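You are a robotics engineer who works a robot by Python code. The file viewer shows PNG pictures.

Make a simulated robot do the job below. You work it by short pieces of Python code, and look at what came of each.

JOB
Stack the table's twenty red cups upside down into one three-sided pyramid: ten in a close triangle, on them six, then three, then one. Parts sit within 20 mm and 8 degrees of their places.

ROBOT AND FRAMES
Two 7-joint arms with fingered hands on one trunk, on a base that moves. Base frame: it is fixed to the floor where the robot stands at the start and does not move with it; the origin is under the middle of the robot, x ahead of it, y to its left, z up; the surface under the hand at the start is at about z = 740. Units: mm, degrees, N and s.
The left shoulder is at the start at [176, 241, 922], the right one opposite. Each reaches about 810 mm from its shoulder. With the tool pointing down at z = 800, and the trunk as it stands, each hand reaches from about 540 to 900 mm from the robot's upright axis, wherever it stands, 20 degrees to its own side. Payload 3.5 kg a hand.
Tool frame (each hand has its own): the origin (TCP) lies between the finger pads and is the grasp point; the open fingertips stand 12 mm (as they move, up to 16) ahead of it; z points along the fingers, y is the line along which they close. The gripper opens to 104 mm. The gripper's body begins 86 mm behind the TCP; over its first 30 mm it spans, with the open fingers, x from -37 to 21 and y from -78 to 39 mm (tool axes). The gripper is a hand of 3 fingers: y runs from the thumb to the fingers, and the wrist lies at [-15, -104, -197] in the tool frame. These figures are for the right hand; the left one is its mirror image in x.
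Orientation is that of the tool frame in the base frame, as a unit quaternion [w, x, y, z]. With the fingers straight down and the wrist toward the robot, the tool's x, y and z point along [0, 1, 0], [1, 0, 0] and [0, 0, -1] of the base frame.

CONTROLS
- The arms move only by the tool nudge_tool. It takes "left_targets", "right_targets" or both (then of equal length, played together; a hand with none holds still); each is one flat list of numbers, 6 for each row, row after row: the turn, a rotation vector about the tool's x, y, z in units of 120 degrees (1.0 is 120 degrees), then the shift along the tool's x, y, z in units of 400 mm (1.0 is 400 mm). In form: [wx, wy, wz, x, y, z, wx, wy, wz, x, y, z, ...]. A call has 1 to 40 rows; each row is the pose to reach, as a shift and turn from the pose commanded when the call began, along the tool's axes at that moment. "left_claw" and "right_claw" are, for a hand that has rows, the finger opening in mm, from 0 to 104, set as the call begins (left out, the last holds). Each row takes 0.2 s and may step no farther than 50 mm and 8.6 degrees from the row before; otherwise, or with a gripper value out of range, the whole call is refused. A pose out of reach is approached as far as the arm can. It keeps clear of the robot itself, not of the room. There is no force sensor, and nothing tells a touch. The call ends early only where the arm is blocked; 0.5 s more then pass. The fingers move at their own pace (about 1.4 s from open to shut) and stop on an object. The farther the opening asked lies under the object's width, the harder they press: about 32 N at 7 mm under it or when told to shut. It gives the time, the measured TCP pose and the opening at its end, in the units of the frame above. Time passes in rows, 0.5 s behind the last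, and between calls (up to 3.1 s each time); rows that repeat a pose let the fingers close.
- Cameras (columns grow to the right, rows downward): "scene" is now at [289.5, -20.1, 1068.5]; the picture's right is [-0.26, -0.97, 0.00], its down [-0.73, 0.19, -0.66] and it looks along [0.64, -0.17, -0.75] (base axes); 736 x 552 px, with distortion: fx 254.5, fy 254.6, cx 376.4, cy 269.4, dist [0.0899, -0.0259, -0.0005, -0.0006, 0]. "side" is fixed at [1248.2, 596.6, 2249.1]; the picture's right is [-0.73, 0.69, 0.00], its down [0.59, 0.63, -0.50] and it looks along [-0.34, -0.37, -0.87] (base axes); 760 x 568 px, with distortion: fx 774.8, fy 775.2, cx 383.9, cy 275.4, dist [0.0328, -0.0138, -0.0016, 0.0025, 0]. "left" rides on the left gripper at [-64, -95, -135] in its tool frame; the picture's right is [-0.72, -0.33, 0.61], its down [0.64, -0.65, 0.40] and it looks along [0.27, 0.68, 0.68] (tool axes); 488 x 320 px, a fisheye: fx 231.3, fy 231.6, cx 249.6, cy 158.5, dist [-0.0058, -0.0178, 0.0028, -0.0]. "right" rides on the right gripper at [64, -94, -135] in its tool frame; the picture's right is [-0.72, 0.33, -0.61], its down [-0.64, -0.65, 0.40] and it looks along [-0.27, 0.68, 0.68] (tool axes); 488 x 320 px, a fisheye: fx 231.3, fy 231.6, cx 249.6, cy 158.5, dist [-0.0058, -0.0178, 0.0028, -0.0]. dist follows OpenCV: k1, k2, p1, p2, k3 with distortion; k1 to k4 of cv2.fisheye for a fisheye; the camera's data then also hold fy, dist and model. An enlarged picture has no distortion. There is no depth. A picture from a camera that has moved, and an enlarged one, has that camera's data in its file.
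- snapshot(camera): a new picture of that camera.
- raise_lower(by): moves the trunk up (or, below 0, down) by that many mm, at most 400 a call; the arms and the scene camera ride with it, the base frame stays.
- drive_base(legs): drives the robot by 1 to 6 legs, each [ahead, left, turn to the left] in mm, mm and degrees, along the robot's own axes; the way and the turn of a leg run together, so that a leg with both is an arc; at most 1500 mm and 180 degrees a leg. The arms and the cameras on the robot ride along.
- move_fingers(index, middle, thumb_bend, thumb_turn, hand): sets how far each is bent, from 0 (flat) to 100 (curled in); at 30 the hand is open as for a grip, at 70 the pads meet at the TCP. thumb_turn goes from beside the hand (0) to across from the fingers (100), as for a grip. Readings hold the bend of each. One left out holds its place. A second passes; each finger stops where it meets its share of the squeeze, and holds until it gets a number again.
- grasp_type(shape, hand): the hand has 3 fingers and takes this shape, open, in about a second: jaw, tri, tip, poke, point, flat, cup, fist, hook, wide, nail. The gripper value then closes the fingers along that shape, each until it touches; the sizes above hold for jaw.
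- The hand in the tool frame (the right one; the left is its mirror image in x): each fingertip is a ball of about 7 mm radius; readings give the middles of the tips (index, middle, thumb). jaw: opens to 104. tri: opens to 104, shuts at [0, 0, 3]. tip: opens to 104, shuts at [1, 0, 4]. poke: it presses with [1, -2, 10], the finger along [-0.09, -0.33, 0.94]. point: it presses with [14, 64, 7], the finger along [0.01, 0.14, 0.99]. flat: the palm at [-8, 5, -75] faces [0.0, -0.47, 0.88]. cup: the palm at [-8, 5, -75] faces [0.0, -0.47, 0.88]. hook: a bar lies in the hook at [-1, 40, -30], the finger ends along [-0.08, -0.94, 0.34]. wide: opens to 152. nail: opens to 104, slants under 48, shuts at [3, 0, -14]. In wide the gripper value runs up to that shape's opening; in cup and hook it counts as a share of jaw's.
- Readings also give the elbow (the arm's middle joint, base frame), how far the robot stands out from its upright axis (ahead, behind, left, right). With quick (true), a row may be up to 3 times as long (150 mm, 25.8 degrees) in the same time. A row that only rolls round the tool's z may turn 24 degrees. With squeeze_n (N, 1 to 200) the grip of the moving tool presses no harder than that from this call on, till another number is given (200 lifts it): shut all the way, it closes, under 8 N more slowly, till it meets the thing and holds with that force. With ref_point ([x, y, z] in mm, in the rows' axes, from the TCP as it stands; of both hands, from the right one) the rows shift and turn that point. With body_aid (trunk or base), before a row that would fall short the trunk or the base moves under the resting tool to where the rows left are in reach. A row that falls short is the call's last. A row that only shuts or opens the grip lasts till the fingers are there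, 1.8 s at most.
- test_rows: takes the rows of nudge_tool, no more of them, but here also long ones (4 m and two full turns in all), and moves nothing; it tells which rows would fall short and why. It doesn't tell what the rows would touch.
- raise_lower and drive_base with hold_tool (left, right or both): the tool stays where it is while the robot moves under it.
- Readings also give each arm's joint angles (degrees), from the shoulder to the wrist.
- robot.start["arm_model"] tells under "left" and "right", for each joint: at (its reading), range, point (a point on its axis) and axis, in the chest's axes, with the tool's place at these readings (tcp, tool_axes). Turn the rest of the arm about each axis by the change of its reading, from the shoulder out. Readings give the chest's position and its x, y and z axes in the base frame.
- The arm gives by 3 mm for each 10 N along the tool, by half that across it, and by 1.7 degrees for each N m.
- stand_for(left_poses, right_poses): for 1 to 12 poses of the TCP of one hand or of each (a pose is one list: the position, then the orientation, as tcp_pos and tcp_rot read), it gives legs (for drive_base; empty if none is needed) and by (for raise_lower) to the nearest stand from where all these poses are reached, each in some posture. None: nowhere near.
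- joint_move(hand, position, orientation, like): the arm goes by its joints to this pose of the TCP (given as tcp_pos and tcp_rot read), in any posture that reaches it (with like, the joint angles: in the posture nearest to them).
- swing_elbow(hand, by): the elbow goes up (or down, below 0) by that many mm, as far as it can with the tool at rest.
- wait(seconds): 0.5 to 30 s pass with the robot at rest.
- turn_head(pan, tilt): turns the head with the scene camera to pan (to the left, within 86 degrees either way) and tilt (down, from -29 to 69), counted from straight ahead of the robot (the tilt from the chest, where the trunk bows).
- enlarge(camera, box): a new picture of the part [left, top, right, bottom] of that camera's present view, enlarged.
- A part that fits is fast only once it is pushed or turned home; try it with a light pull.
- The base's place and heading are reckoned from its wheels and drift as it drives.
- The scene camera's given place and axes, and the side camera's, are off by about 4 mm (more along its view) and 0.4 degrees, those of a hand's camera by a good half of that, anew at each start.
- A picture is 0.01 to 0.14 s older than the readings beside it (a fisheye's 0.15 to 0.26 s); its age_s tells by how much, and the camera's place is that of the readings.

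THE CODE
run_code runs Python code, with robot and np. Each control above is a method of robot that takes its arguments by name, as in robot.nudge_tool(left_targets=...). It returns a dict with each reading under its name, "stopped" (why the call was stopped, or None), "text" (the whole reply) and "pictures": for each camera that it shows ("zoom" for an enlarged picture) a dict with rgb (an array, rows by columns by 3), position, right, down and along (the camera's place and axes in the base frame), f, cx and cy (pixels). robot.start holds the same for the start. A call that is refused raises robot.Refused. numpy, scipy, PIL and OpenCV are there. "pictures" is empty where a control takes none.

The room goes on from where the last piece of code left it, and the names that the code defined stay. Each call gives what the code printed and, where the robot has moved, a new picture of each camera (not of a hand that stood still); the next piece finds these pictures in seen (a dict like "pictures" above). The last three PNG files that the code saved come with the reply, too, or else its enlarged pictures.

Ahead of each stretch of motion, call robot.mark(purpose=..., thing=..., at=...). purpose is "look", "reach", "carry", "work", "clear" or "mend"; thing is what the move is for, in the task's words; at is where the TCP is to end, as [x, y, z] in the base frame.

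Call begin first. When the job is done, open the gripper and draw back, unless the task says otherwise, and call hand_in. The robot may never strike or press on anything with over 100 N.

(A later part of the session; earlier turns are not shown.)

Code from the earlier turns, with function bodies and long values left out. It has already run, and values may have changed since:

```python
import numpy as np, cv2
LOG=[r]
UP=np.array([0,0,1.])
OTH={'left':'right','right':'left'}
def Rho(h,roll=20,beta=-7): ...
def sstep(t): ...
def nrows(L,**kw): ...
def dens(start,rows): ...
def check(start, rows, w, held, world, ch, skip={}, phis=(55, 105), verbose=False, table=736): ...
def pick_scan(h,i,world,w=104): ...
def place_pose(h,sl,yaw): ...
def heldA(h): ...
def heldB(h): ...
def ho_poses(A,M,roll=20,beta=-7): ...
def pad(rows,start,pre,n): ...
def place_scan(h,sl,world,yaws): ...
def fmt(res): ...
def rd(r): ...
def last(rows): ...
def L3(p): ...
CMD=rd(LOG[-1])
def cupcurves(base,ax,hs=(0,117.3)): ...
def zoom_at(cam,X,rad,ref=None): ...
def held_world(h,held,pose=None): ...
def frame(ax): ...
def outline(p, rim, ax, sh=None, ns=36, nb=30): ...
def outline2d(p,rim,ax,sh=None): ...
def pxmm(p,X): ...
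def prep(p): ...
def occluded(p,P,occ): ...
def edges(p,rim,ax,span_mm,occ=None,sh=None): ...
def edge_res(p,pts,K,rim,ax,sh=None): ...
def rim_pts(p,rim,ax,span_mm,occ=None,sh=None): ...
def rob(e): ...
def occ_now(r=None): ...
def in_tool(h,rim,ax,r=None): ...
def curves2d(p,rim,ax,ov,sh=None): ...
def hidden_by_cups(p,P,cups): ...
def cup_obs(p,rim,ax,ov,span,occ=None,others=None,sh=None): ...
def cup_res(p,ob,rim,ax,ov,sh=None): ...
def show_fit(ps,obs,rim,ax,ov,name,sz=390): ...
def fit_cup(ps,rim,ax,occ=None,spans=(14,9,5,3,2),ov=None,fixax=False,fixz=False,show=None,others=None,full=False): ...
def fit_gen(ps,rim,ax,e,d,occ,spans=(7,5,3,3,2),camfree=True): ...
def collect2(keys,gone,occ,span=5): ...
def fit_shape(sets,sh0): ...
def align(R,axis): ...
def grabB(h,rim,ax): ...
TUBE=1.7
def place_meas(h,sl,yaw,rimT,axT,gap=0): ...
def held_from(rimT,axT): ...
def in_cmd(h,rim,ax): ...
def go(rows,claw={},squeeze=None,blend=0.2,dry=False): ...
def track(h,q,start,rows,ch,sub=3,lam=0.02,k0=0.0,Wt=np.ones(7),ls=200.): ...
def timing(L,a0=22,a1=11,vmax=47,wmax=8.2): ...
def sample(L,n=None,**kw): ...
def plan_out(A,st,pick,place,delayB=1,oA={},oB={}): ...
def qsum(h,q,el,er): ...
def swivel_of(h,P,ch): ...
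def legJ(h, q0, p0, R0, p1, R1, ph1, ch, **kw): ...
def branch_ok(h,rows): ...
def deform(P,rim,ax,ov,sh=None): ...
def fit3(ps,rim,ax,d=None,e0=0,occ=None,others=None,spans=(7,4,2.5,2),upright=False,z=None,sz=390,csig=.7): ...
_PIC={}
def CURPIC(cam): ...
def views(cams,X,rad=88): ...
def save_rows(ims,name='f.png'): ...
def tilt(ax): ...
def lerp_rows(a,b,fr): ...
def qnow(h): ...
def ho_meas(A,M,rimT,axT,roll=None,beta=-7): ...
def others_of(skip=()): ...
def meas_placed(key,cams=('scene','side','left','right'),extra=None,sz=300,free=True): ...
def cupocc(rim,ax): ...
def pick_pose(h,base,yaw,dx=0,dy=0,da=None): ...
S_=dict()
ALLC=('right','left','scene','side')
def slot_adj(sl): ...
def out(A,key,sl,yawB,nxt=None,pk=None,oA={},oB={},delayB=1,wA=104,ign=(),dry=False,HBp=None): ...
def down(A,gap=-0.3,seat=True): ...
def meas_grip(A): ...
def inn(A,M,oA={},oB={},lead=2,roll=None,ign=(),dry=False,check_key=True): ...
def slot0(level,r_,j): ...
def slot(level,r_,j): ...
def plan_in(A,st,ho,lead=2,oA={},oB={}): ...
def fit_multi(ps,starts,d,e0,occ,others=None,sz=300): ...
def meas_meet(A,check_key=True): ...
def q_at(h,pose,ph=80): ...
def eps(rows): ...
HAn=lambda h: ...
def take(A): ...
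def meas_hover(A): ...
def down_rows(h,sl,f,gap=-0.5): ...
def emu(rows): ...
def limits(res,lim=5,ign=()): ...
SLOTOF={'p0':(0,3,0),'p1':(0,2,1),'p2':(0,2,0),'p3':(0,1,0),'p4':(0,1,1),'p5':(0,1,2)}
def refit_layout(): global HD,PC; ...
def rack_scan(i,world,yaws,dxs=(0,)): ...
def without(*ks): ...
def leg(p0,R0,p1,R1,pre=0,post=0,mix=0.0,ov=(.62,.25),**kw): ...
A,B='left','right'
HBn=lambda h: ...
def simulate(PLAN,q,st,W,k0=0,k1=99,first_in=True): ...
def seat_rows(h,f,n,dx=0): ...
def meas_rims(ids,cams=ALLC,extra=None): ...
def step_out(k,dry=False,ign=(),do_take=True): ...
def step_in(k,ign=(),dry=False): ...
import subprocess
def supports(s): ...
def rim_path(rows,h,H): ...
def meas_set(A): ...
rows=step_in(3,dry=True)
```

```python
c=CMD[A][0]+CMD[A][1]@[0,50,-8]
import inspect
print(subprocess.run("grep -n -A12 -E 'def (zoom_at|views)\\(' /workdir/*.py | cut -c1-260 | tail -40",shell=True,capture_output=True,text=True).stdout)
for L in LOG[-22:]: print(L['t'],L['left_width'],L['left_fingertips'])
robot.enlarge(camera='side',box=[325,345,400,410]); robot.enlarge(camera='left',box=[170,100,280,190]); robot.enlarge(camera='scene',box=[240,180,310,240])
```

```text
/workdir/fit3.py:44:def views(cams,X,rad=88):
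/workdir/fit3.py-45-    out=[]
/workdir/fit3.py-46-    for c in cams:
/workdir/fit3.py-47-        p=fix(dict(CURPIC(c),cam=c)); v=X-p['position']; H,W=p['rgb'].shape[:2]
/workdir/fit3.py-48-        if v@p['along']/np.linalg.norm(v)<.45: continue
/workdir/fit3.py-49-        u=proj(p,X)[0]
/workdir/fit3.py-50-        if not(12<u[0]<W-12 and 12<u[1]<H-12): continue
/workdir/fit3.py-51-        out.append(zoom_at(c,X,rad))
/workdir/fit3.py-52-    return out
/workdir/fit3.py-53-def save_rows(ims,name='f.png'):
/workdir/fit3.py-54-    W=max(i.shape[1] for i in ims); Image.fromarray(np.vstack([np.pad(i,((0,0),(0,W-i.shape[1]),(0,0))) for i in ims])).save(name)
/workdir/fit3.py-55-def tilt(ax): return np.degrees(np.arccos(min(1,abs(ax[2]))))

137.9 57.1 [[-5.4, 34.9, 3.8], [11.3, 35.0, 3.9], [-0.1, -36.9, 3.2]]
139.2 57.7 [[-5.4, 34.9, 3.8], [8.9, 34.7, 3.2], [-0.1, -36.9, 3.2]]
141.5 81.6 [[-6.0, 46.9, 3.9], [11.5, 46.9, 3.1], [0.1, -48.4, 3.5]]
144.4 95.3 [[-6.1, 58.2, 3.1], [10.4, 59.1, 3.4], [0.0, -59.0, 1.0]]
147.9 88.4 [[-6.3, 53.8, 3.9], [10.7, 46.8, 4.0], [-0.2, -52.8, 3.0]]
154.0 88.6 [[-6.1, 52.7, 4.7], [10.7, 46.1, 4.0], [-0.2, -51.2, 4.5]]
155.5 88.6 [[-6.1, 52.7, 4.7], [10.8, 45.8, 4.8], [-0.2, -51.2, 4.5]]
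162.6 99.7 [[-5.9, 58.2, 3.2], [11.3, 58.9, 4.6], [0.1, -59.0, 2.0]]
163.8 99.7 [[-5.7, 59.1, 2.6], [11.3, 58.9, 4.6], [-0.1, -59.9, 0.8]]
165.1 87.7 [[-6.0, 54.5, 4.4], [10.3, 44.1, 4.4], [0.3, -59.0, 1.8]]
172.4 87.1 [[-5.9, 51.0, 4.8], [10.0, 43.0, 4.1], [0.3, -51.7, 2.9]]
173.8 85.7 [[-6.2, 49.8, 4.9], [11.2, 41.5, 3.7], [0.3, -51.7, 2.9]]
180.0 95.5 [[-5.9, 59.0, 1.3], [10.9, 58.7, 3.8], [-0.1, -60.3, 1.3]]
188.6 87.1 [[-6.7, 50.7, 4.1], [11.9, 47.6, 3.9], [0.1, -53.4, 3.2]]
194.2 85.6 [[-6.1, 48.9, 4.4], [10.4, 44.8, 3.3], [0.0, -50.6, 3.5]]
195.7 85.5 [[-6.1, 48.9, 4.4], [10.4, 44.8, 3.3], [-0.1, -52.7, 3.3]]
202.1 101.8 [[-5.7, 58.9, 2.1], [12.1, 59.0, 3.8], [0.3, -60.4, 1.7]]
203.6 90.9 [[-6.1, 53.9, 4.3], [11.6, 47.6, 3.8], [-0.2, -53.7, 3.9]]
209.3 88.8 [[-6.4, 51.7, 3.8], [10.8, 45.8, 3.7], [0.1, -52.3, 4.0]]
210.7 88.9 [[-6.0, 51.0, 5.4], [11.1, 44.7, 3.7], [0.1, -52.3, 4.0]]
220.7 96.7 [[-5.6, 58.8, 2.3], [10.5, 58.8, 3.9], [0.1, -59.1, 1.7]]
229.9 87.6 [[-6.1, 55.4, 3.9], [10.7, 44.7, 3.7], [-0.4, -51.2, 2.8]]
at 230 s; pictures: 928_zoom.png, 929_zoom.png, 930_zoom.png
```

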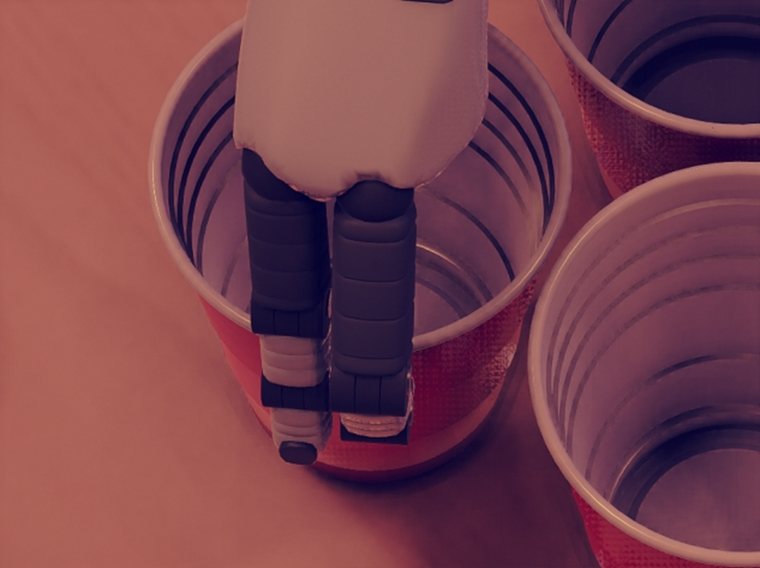

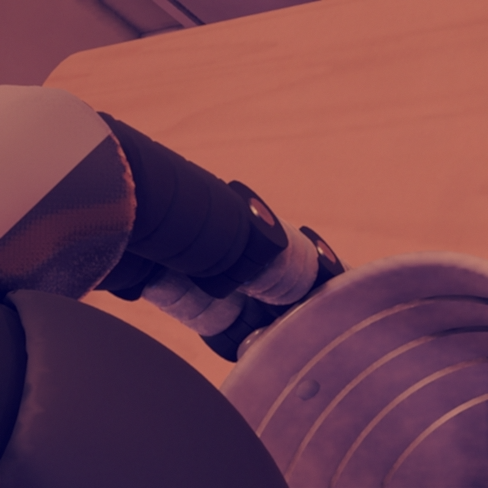

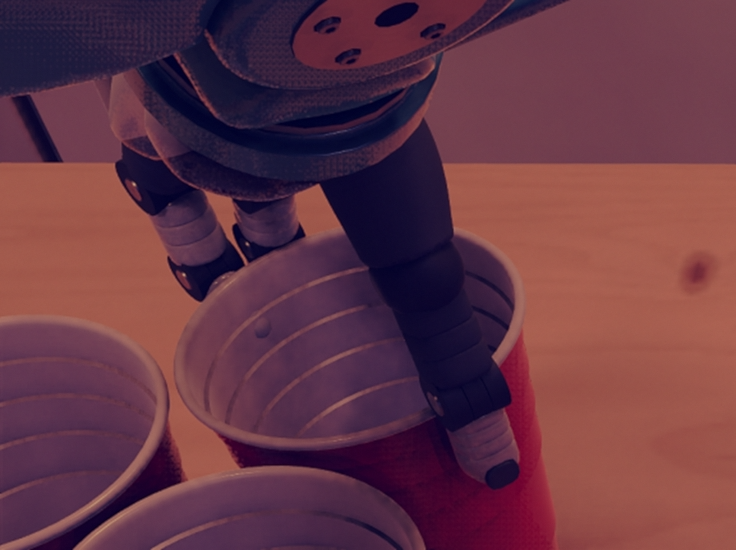

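```python
step_in(3)
```

```text
IN 21 ljoint:32@9.0/499 lhand:21@0.5/8 rjoint:20@1.0/322 cupX:33@18.0 lcup:10@3.0/8
l q[99, 67, -79, 103, 129, -57, 106] m29 step6 q6max-57 elz1127 err0 | r q[102, 29, -82, 101, 94, -43, 151] m20 step12 q6max-43 elz1121 err0
t 235.5 None l dp[ 1.9 -0.7 -1.1] dw[ 0.1 -0.1  0.1] w87.6 phi84 | r dp[ 0.7  2.6 -0.4] dw[ 0.1 -0.1 -0.1] w77.4 phi85
meet [  0.7  -1.2 -12.7] [-1.5  0.6] Bcorr [-1.8 -1.   2.1] sq[-10.4   0.4  -0.3] ri59/0.27 le99/0.45 sc104/0.51 si111/0.43 dc1.5 sd[0.4 0.5 0.5 0.3 0.3]
placed p10 [ 0.3 -1.1 -0.7] [-0.3  0.2] le0/0.00 sc140/0.32 si74/0.33 dc0.5 sd[0.6 0.6 0.8 0.5 0.4]
at 236 s; pictures: scene, right, left, side, g.png
```

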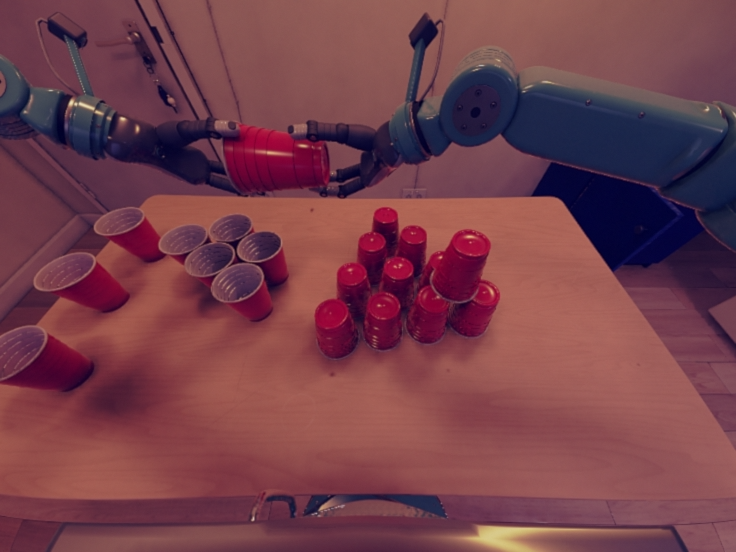

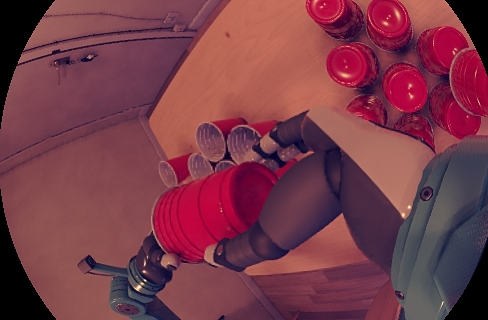

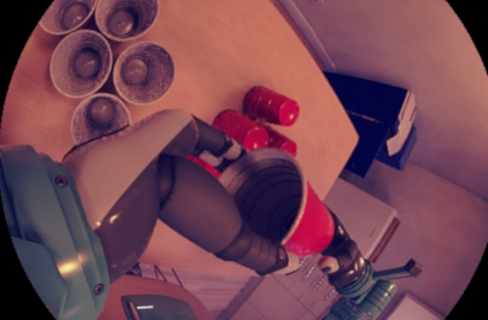

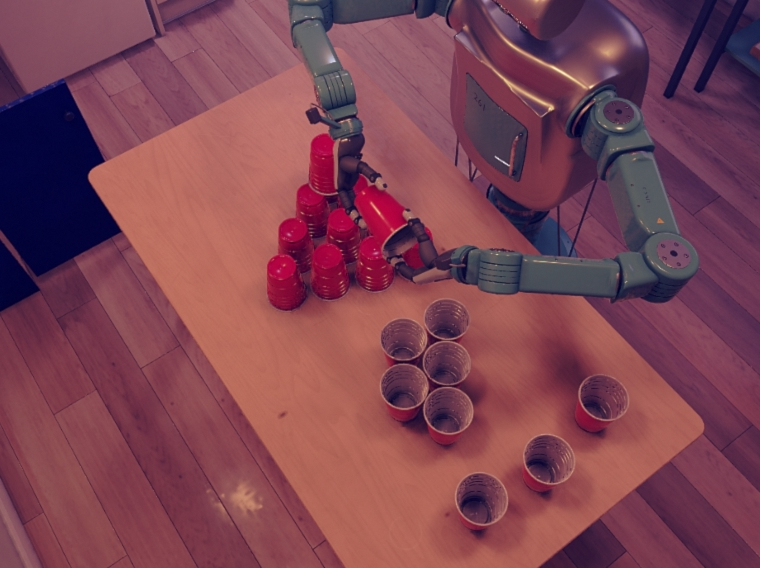

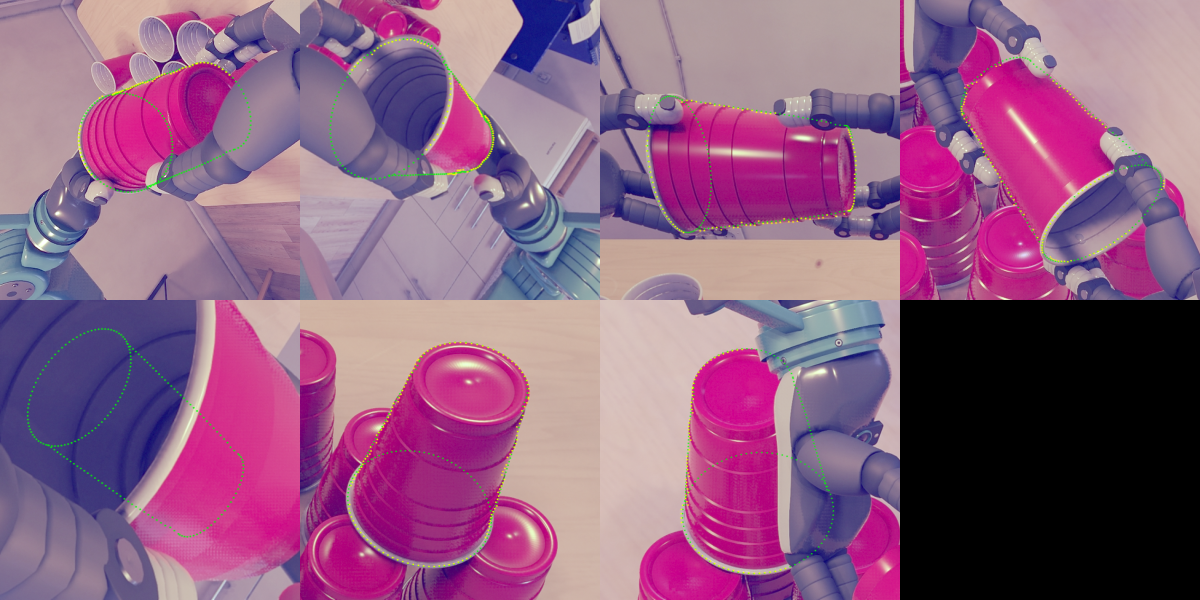

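```python
take(A)
rows=step_out(4,dry=True)
print(rim_path(rows,B,S_['HB'])[-10:])
```

```text
t 237.1 None l dp[ 1.7 -0.4 -1.1] dw[ 0.1 -0.1  0.1] w87.5 phi84 | r dp[ 0.8  1.9 -0.6] dw[ 0.1 -0.1 -0.1] w57.7 phi85
took base [ -4.3   1.5 -23.5] [ 1.5 -0.7] [[6.1, 36.1, 4.0], [-10.6, 37.5, 4.7], [0.6, -36.1, 2.5]] sq[-11.5  -0.8   0.1] ri70/0.38 le90/0.44 sc102/0.46 si114/0.54 dc1.1 sd[0.4 0.5 0.5 0.3 0.3]
OUT 26 ljoint:24@19.0/342 lhand:10@26.0/4 rjoint:31@2.0/413 rhand:25@26.0/p10 cupX:31@5.0 rcup:13@23.5/p10
l q[88, 71, -91, 108, 102, -46, -35] m24 step13 q6max-46 elz1100 err0 | r q[110, 38, -93, 109, 68, -65, 50] m21 step9 q6max-42 elz1140 err0
[[ 677. -132.  997.  979.]
 [ 681. -148.  992.  978.]
 [ 686. -165.  988.  978.]
 [ 692. -181.  983.  977.]
 [ 699. -197.  977.  975.]
 [ 702. -214.  954.  954.]
 [ 702. -215.  924.  924.]
 [ 703. -216.  902.  902.]
 [ 703. -216.  888.  888.]
 [ 703. -216.  881.  881.]]
at 237 s; pictures: scene, right, side, 950_zoom.png, 952_zoom.png, 954_zoom.png
```

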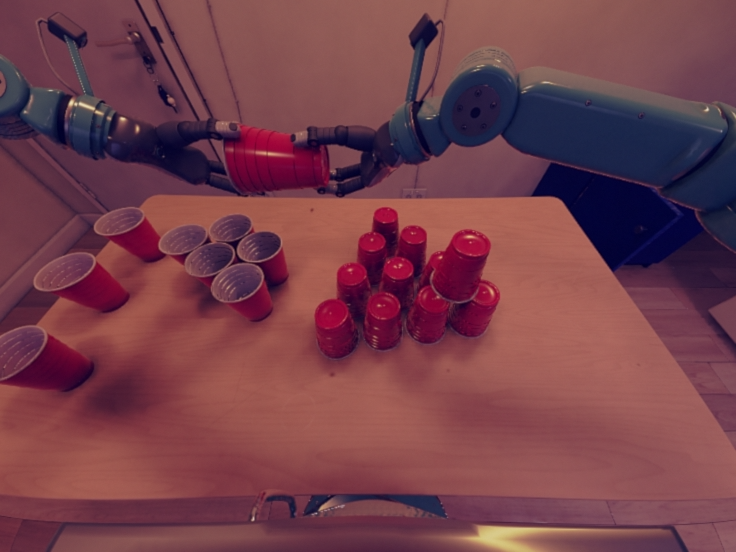

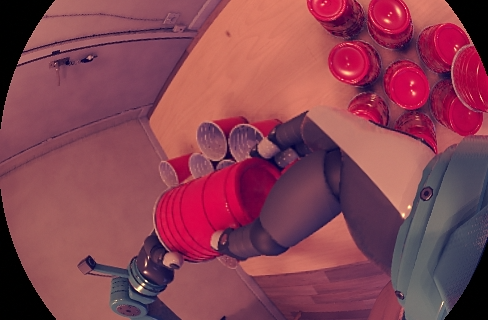

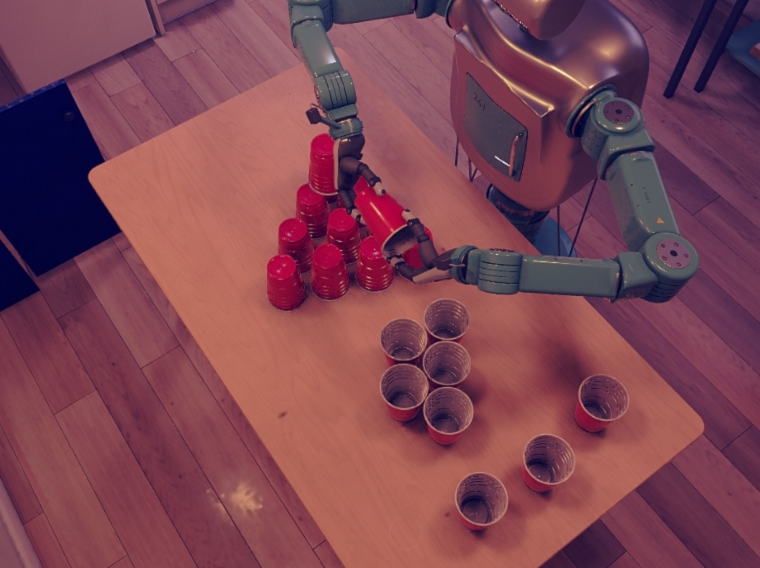

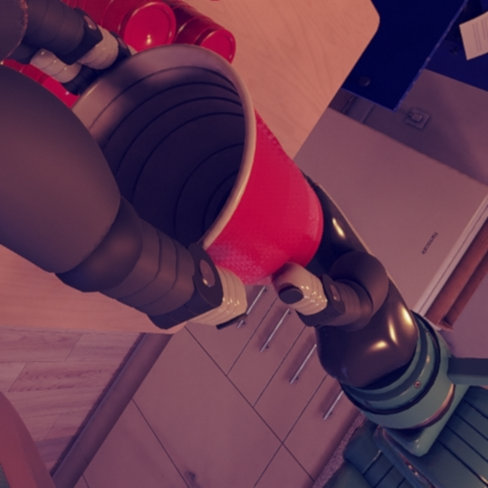

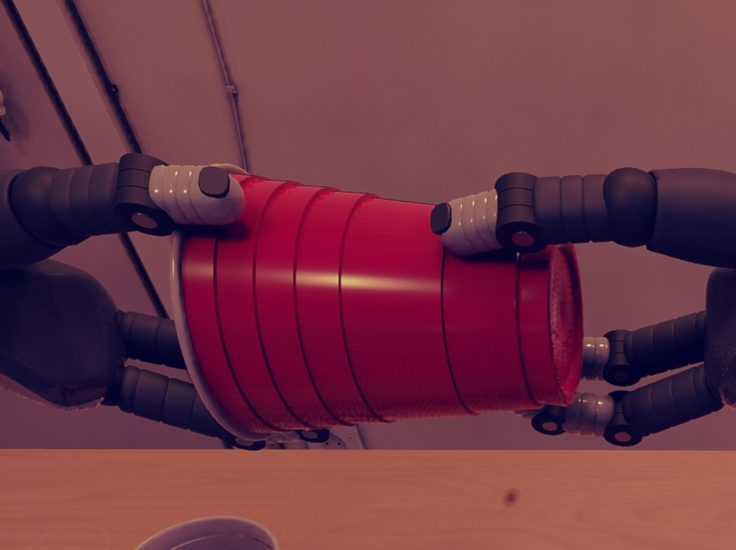

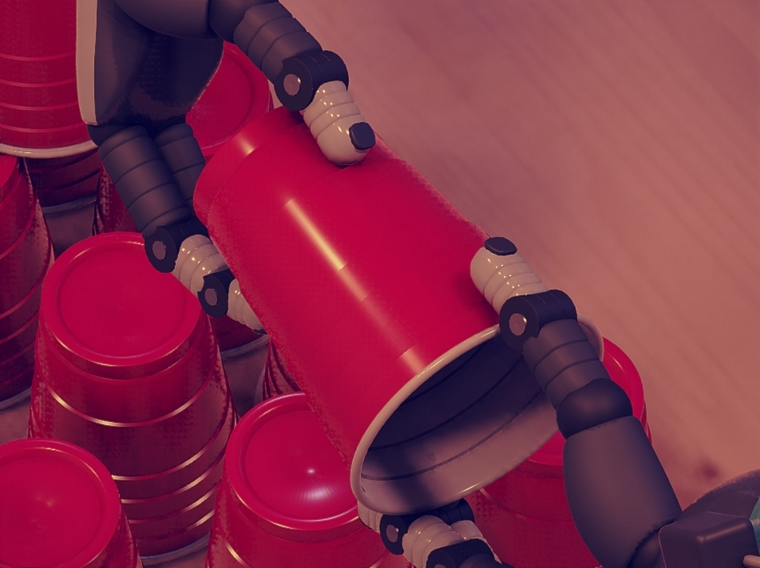

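```python
step_out(4,do_take=False)
```

```text
OUT 26 ljoint:24@19.0/342 lhand:10@26.0/4 rjoint:31@2.0/413 rhand:25@26.0/p10 cupX:31@5.0 rcup:13@23.5/p10
l q[88, 71, -91, 108, 102, -46, -35] m24 step13 q6max-46 elz1100 err0 | r q[110, 38, -93, 109, 68, -65, 50] m21 step9 q6max-42 elz1140 err0
t 247.6 None l dp[-0.3 -0.1 -0.3] dw[-0.1 -0.   0.1] w94.8 phi95 | r dp[ 2.  -2.  -0.3] dw[ 0.2  0.1 -0.2] w57.2 phi94
hover [ 1.9 -0.6 24.2] [0.4 0.8] inhand [-2.1  1.5 93.1] sq[-7.9 -1.3 -0.2] ri69/0.43 sc87/0.16 si85/0.20 dc1.0 sd[0.5 0.5 0.8 0.5 0.4]
pick [  0.9  -2.4 -11.3] [  0.1   2.1 117.9] [ 0.  -0.2] le98/0.30 sc112/0.34 si57/0.30 dc0.8 sd[0.4 0.4 0.7 0.2 0.3]
at 250 s; pictures: scene, right, left, side, f.png
```

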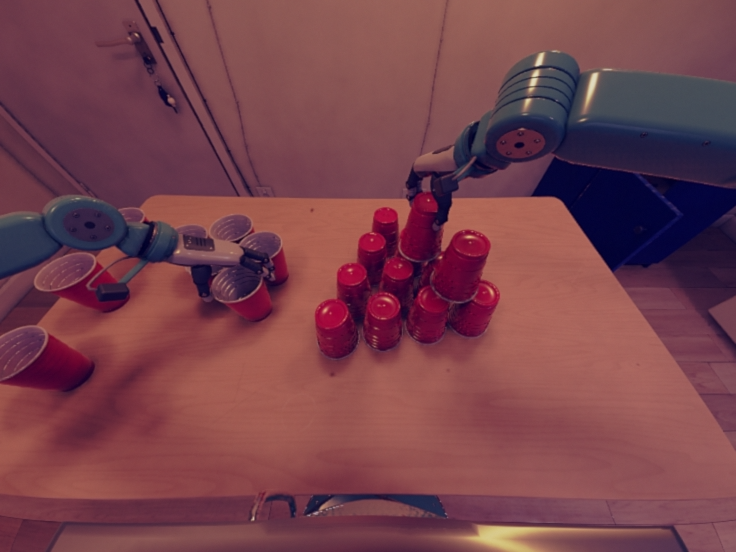

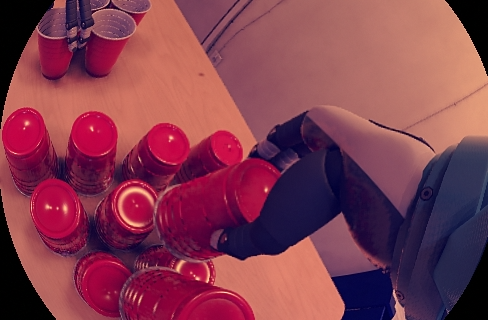

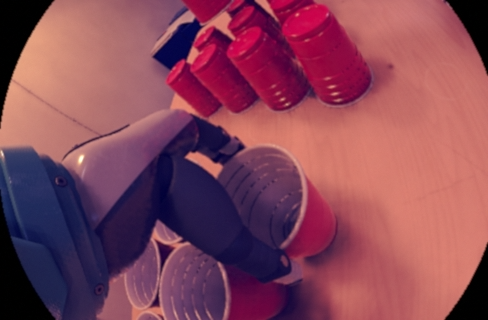

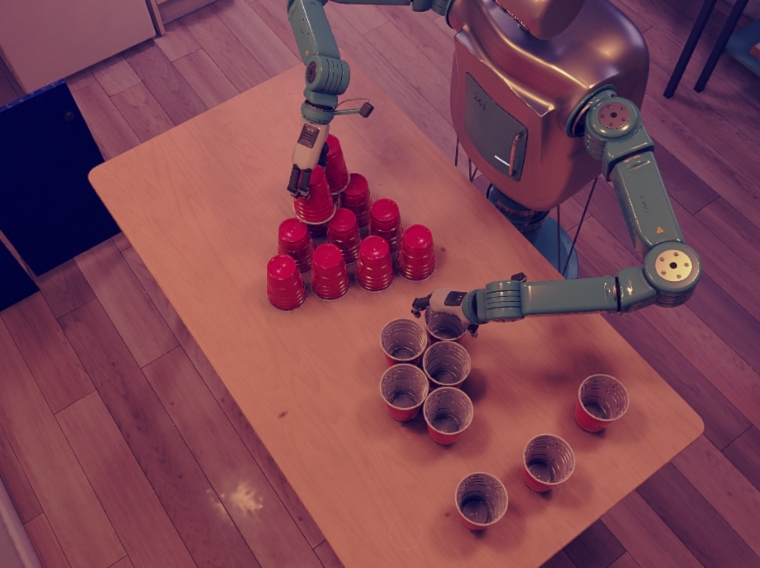

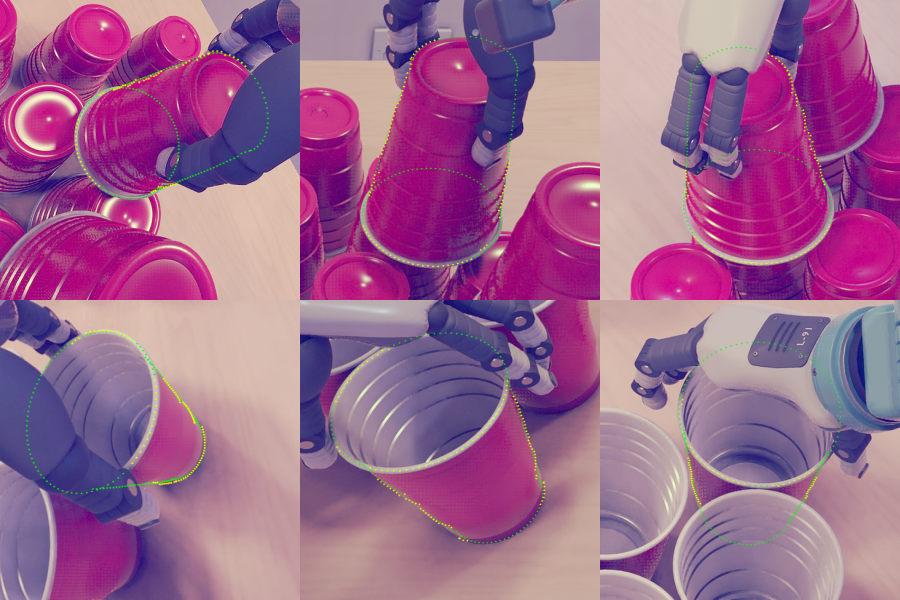

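```python
_PIC.clear(); meas_hover(A)
down(A,gap=0.0)
f=meas_set(A)
rows=step_in(4,dry=True)
```

```text
hover [ 1.9 -0.4 24.6] [0.4 0.7] inhand [-1.9  1.6 92.7] sq[-7.9 -1.2 -0.1] ri66/0.29 sc87/0.18 si83/0.22 dc1.0 sd[0.5 0.5 0.7 0.5 0.4]
pick [  0.9  -2.4 -11.3] [  0.1   2.1 117.9] [ 0.1 -0.1] le97/0.32 sc114/0.35 si57/0.29 dc0.9 sd[0.4 0.4 0.7 0.2 0.3]
t 256.3 None l dp[-0.4  0.   0. ] dw[-0.1 -0.   0.1] w88.3 phi95 | r dp[ 1.3  0.1 -0.5] dw[-0.   0.2 -0. ] w55.9 phi94
grip [  1.1  -1.9 -11.3] [0. 0.] [[-6.3, 55.0, 4.3], [10.0, 45.6, 5.3], [0.0, -54.3, 3.1]] sq[-1.  -1.3  0.1] le98/0.35 sc113/0.31 si53/0.20 dc1.0 sd[0.5 0.4 0.7 0.2 0.3]
set [-2.3  1.6  1.3] [-1.   0.3] inhand [ 0.4 -0.  93. ] sq[-8.7 -0.8 -0.1] ri72/0.28 sc84/0.18 si83/0.20 dc0.5 sd[0.5 0.5 0.8 0.5 0.4]
IN 28 ljoint:23@9.0/338 lhand:10@1.0/4 rjoint:32@28.0/412 rhand:14@1.0/p10 cupX:32@24.0 lcup:8@3.0/5
l q[98, 67, -77, 103, 129, -57, 107] m23 step13 q6max-47 elz1098 err0 | r q[102, 29, -81, 101, 94, -43, 151] m21 step8 q6max-43 elz1130 err0
at 256 s; pictures: scene, right, left, side, f.png, g.png
```

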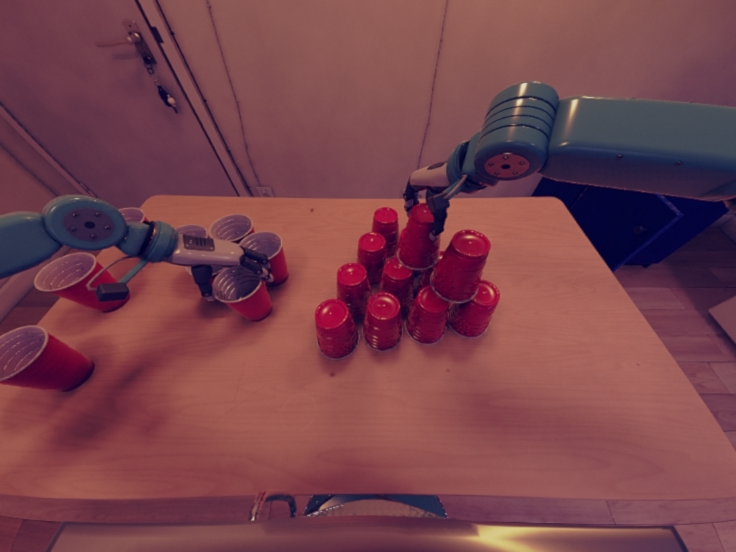

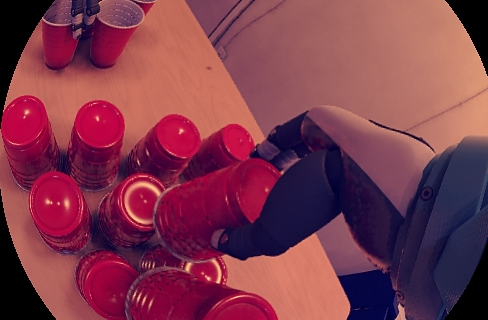

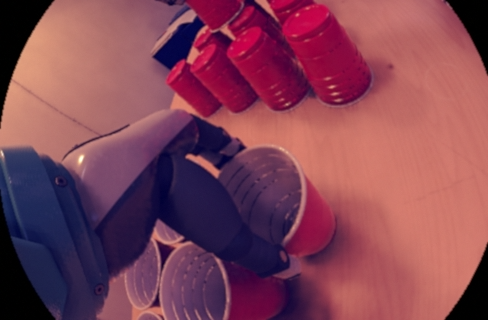

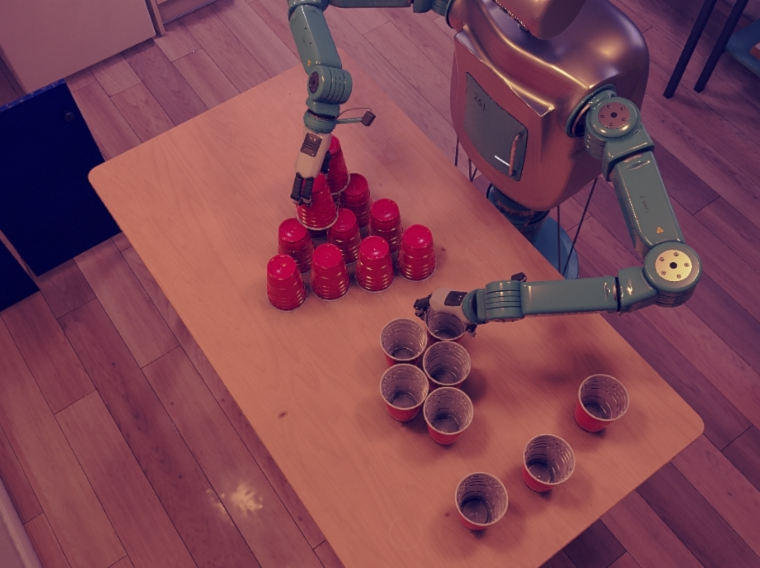

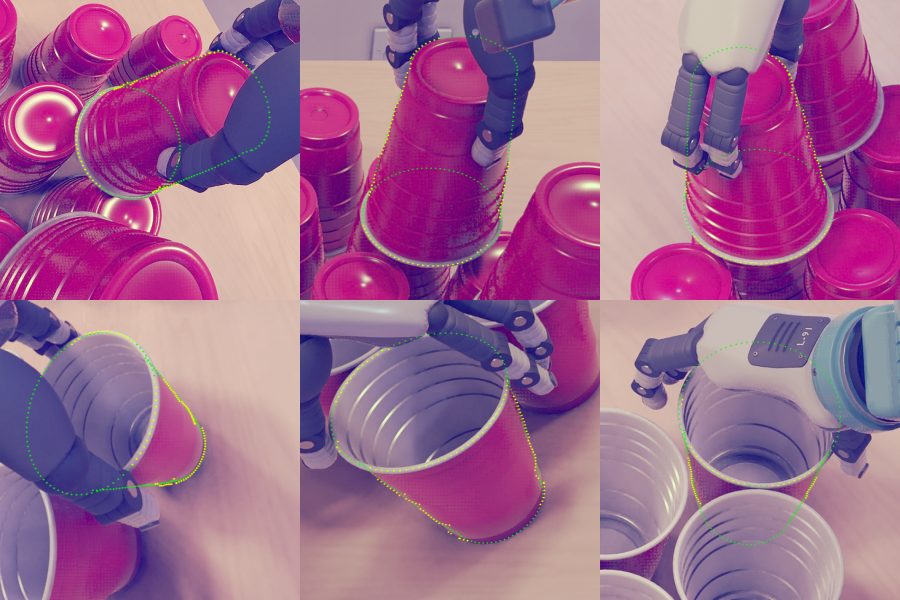

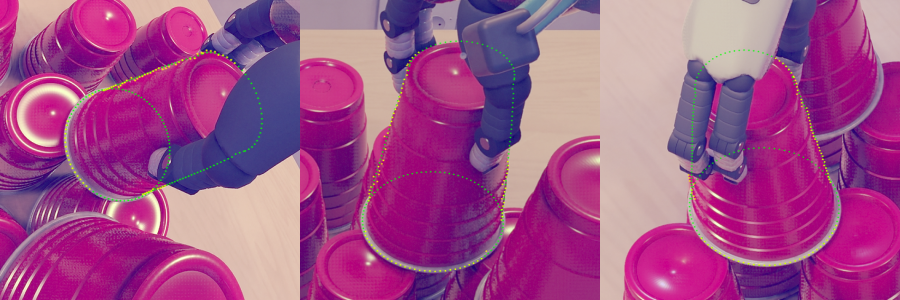

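```python
step_in(4)
```

```text
IN 28 ljoint:23@9.0/338 lhand:10@1.0/4 rjoint:32@28.0/412 rhand:14@1.0/p10 cupX:32@24.0 lcup:8@3.0/5
l q[98, 67, -77, 103, 129, -57, 107] m23 step13 q6max-47 elz1098 err0 | r q[102, 29, -81, 101, 94, -43, 151] m21 step8 q6max-43 elz1130 err0
t 263.1 None l dp[-0.9  1.2  0.5] dw[ 0.2 -0.2 -0.3] w87.5 phi82 | r dp[-0.4  0.7  1.8] dw[-0.3 -0.1  0.2] w82.0 phi85
meet [  2.1  -1.7 -13.3] [-0.5 -0.3] Bcorr [-2.2  0.9  2.1] sq[-8.8 -1.2 -0.3] ri63/0.35 le92/0.51 sc113/0.60 si119/0.32 dc1.5 sd[0.4 0.5 0.5 0.3 0.3]
placed p11 [-0.9 -0.5 -1.3] [-0.6  0.1] ri113/0.59 le0/0.00 sc130/0.63 si135/0.49 dc0.7 sd[0.5 0.4 0.4 0.2 0.3]
at 263 s; pictures: scene, right, left, side, g.png
```

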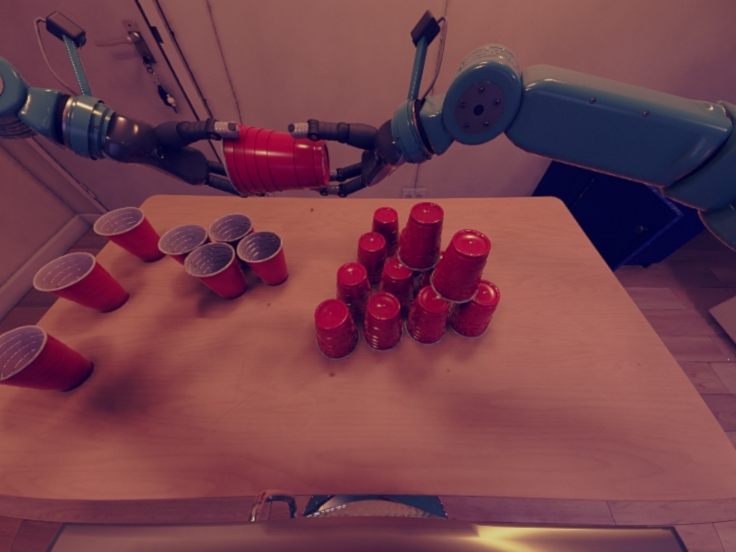

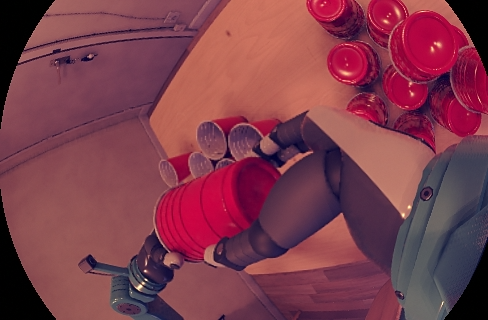

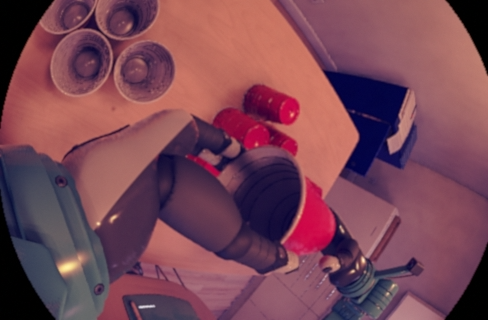

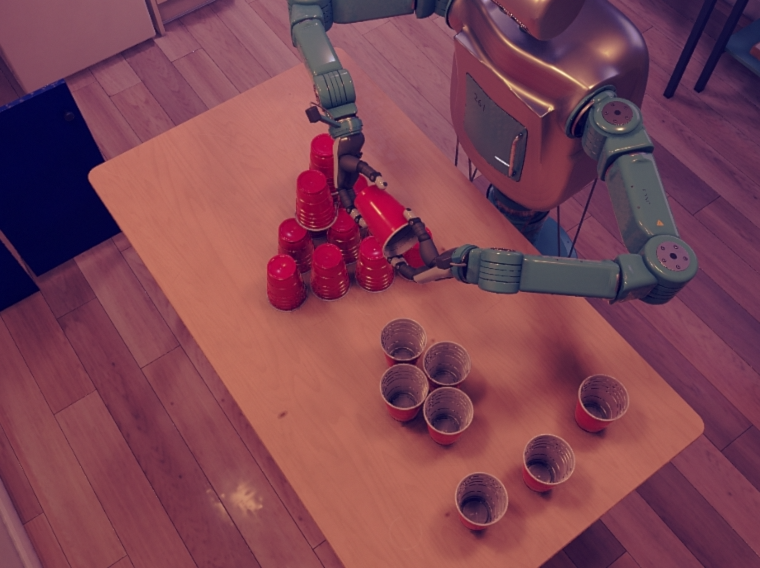

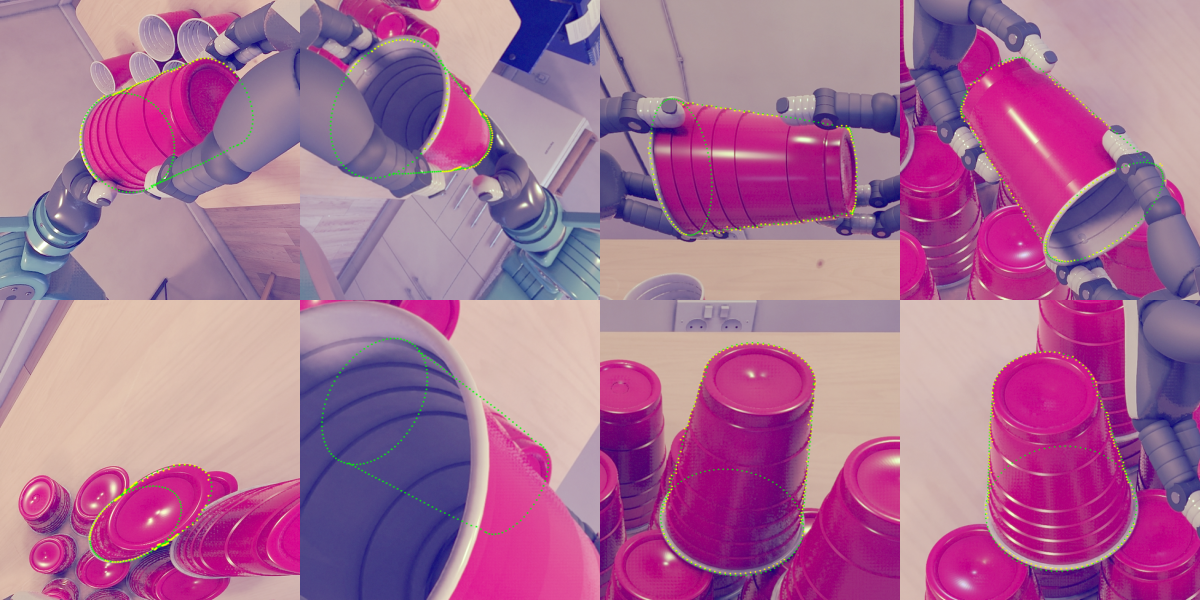

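```python
held=cupocc(S_['fA']['rim'],S_['fA']['ax'])
for k in ['p10','p11','p0','p1','p8','p9']:
    for cams in [ALLC,('scene','side')]:
        g=meas_placed(k,cams,held,free=False)
        print(k,cams,g['rim'],g['rim']-slot(*SLOTOF[k]),g['info'])
p=zoom_at('scene',slot(1,0,0)+[-30,0,0],50); p2=zoom_at('side',slot(1,1,0)+[20,20,0],60)
```

```text
p10 ('right', 'left', 'scene', 'side') [ 620.3 -269.1  856.4] [ 0.8 -0.9 -0.4] le0/0.00 sc139/0.34 si42/0.26 dc0.2 sd[0.6 0.6 0.7]
p10 ('scene', 'side') [ 620.3 -269.1  856.4] [ 0.8 -0.9 -0.4] sc139/0.34 si42/0.28 dc0.2 sd[0.6 0.6 0.7]
p11 ('right', 'left', 'scene', 'side') [ 702.8 -216.5  855.6] [-0.2 -0.5 -1.2] ri113/0.73 le0/0.00 sc130/0.57 si131/0.57 dc0.7 sd[0.4 0.4 0.6]
p11 ('scene', 'side') [ 702.9 -216.   855.8] [-0.1  0.  -1. ] sc132/0.58 si131/0.61 dc0.5 sd[0.6 0.6 0.7]
p0 ('right', 'left', 'scene', 'side') [ 842.3 -163.8  740. ] [-1.1 -2.   2. ] le134/0.36 sc79/0.56 si122/0.34 dc1.5 sd[0.5 0.5 0.6]
p0 ('scene', 'side') [ 842.7 -163.1  738.9] [-0.7 -1.2  1. ] sc79/0.44 si122/0.38 dc0.1 sd[0.6 0.6 0.8]
p1 ('right', 'left', 'scene', 'side') [ 755.3 -117.   741.4] [-1.2 -1.4  3.5] ri124/0.29 le58/0.25 sc75/0.35 si133/0.41 dc1.6 sd[0.3 0.4 0.6]
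p1 ('scene', 'side') [ 755.3 -117.5  739.6] [-1.2 -1.9  1.7] sc71/0.29 si130/0.40 dc0.2 sd[0.6 0.6 0.9]
p8 ('right', 'left', 'scene', 'side') [ 592.6 -319.3  739.5] [-0.2 -0.9  1.6] le0/0.00 sc90/0.30 si2/0.48 dc0.0 sd[0.8 1.  1.4]
p8 ('scene', 'side') [ 592.6 -319.3  739.6] [-0.2 -0.9  1.6] sc90/0.30 si2/0.53 dc0.0 sd[0.8 1.  1.4]
p9 ('right', 'left', 'scene', 'side') [580.  -23.6 743.6] [-2.5 -0.5  5.7] ri0/0.00 le0/0.00 sc129/0.25 si10/0.66 dc0.2 sd[0.6 0.7 1.1]
p9 ('scene', 'side') [580.  -23.6 743.7] [-2.5 -0.6  5.8] sc130/0.27 si10/0.67 dc0.1 sd[0.6 0.7 1.1]
at 263 s; pictures: 1039_zoom.png, 1040_zoom.png, 1041_zoom.png
```

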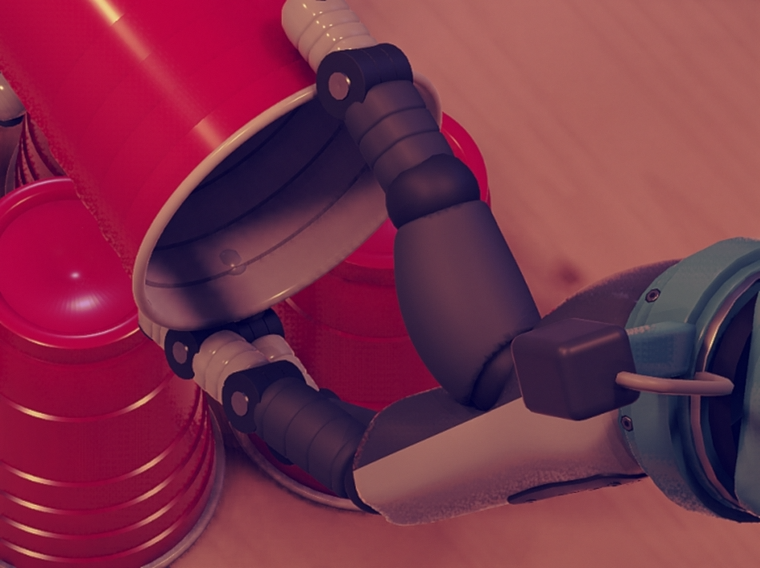

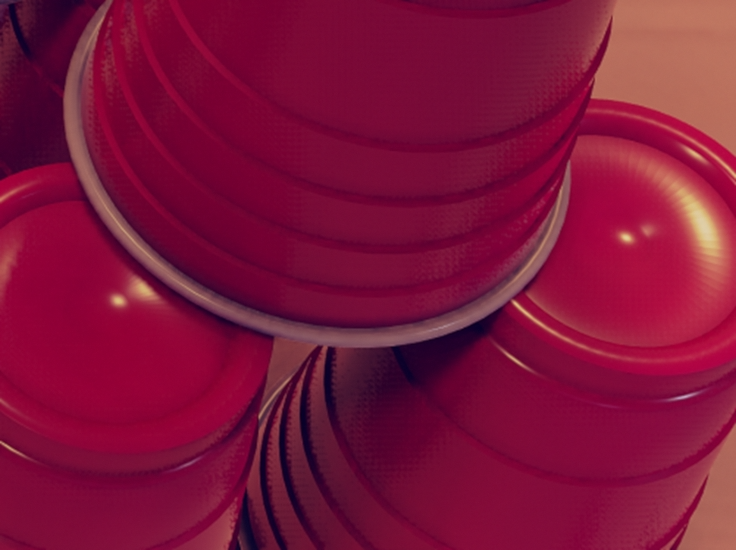

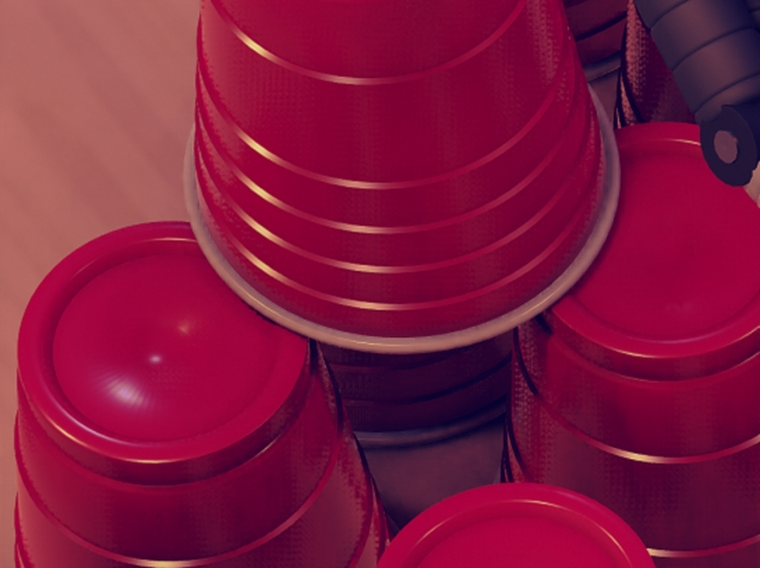

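```python
GAPL={0:-.3,1:-2.2,2:-4.6,3:-7}
take(A)
rows=step_out(5,dry=True)
print(rim_path(rows,B,S_['HB'])[-10:])
```

```text
t 264.6 None l dp[-0.8  1.   0.6] dw[-0.  -0.1 -0.3] w88.2 phi82 | r dp[-0.1  0.7  0.9] dw[-0.3 -0.1  0.2] w61.0 phi85
took base [ -2.9  -0.3 -25.4] [0.5 0.1] [[6.2, 37.0, 3.6], [-11.4, 38.0, 3.6], [0.7, -37.1, 2.8]] sq[-8.8 -0.9  0.2] ri67/0.42 le83/0.60 sc102/0.47 si119/0.42 dc1.3 sd[0.4 0.5 0.5 0.3 0.3]
OUT 21 ljoint:36@17.5/388 lhand:17@21.0/8 rjoint:29@2.0/409 rhand:32@21.0/p11 cupX:28@4.5 rcup:13@19.0/p11
l q[92, 56, -94, 106, 51, -56, 57] m34 step8 q6max-56 elz1095 err0 | r q[113, 17, -100, 82, 71, -64, 60] m19 step10 q6max-41 elz1137 err0
[[ 720.  -64. 1008.  982.]
 [ 729.  -82. 1001.  980.]
 [ 739. -100.  995.  979.]
 [ 750. -118.  990.  979.]
 [ 763. -135.  984.  978.]
 [ 779. -153.  975.  974.]
 [ 787. -163.  941.  941.]
 [ 787. -164.  910.  910.]
 [ 787. -164.  890.  890.]
 [ 787. -164.  881.  881.]]
at 265 s; pictures: scene, right, side, 1047_zoom.png, 1049_zoom.png, 1051_zoom.png
```

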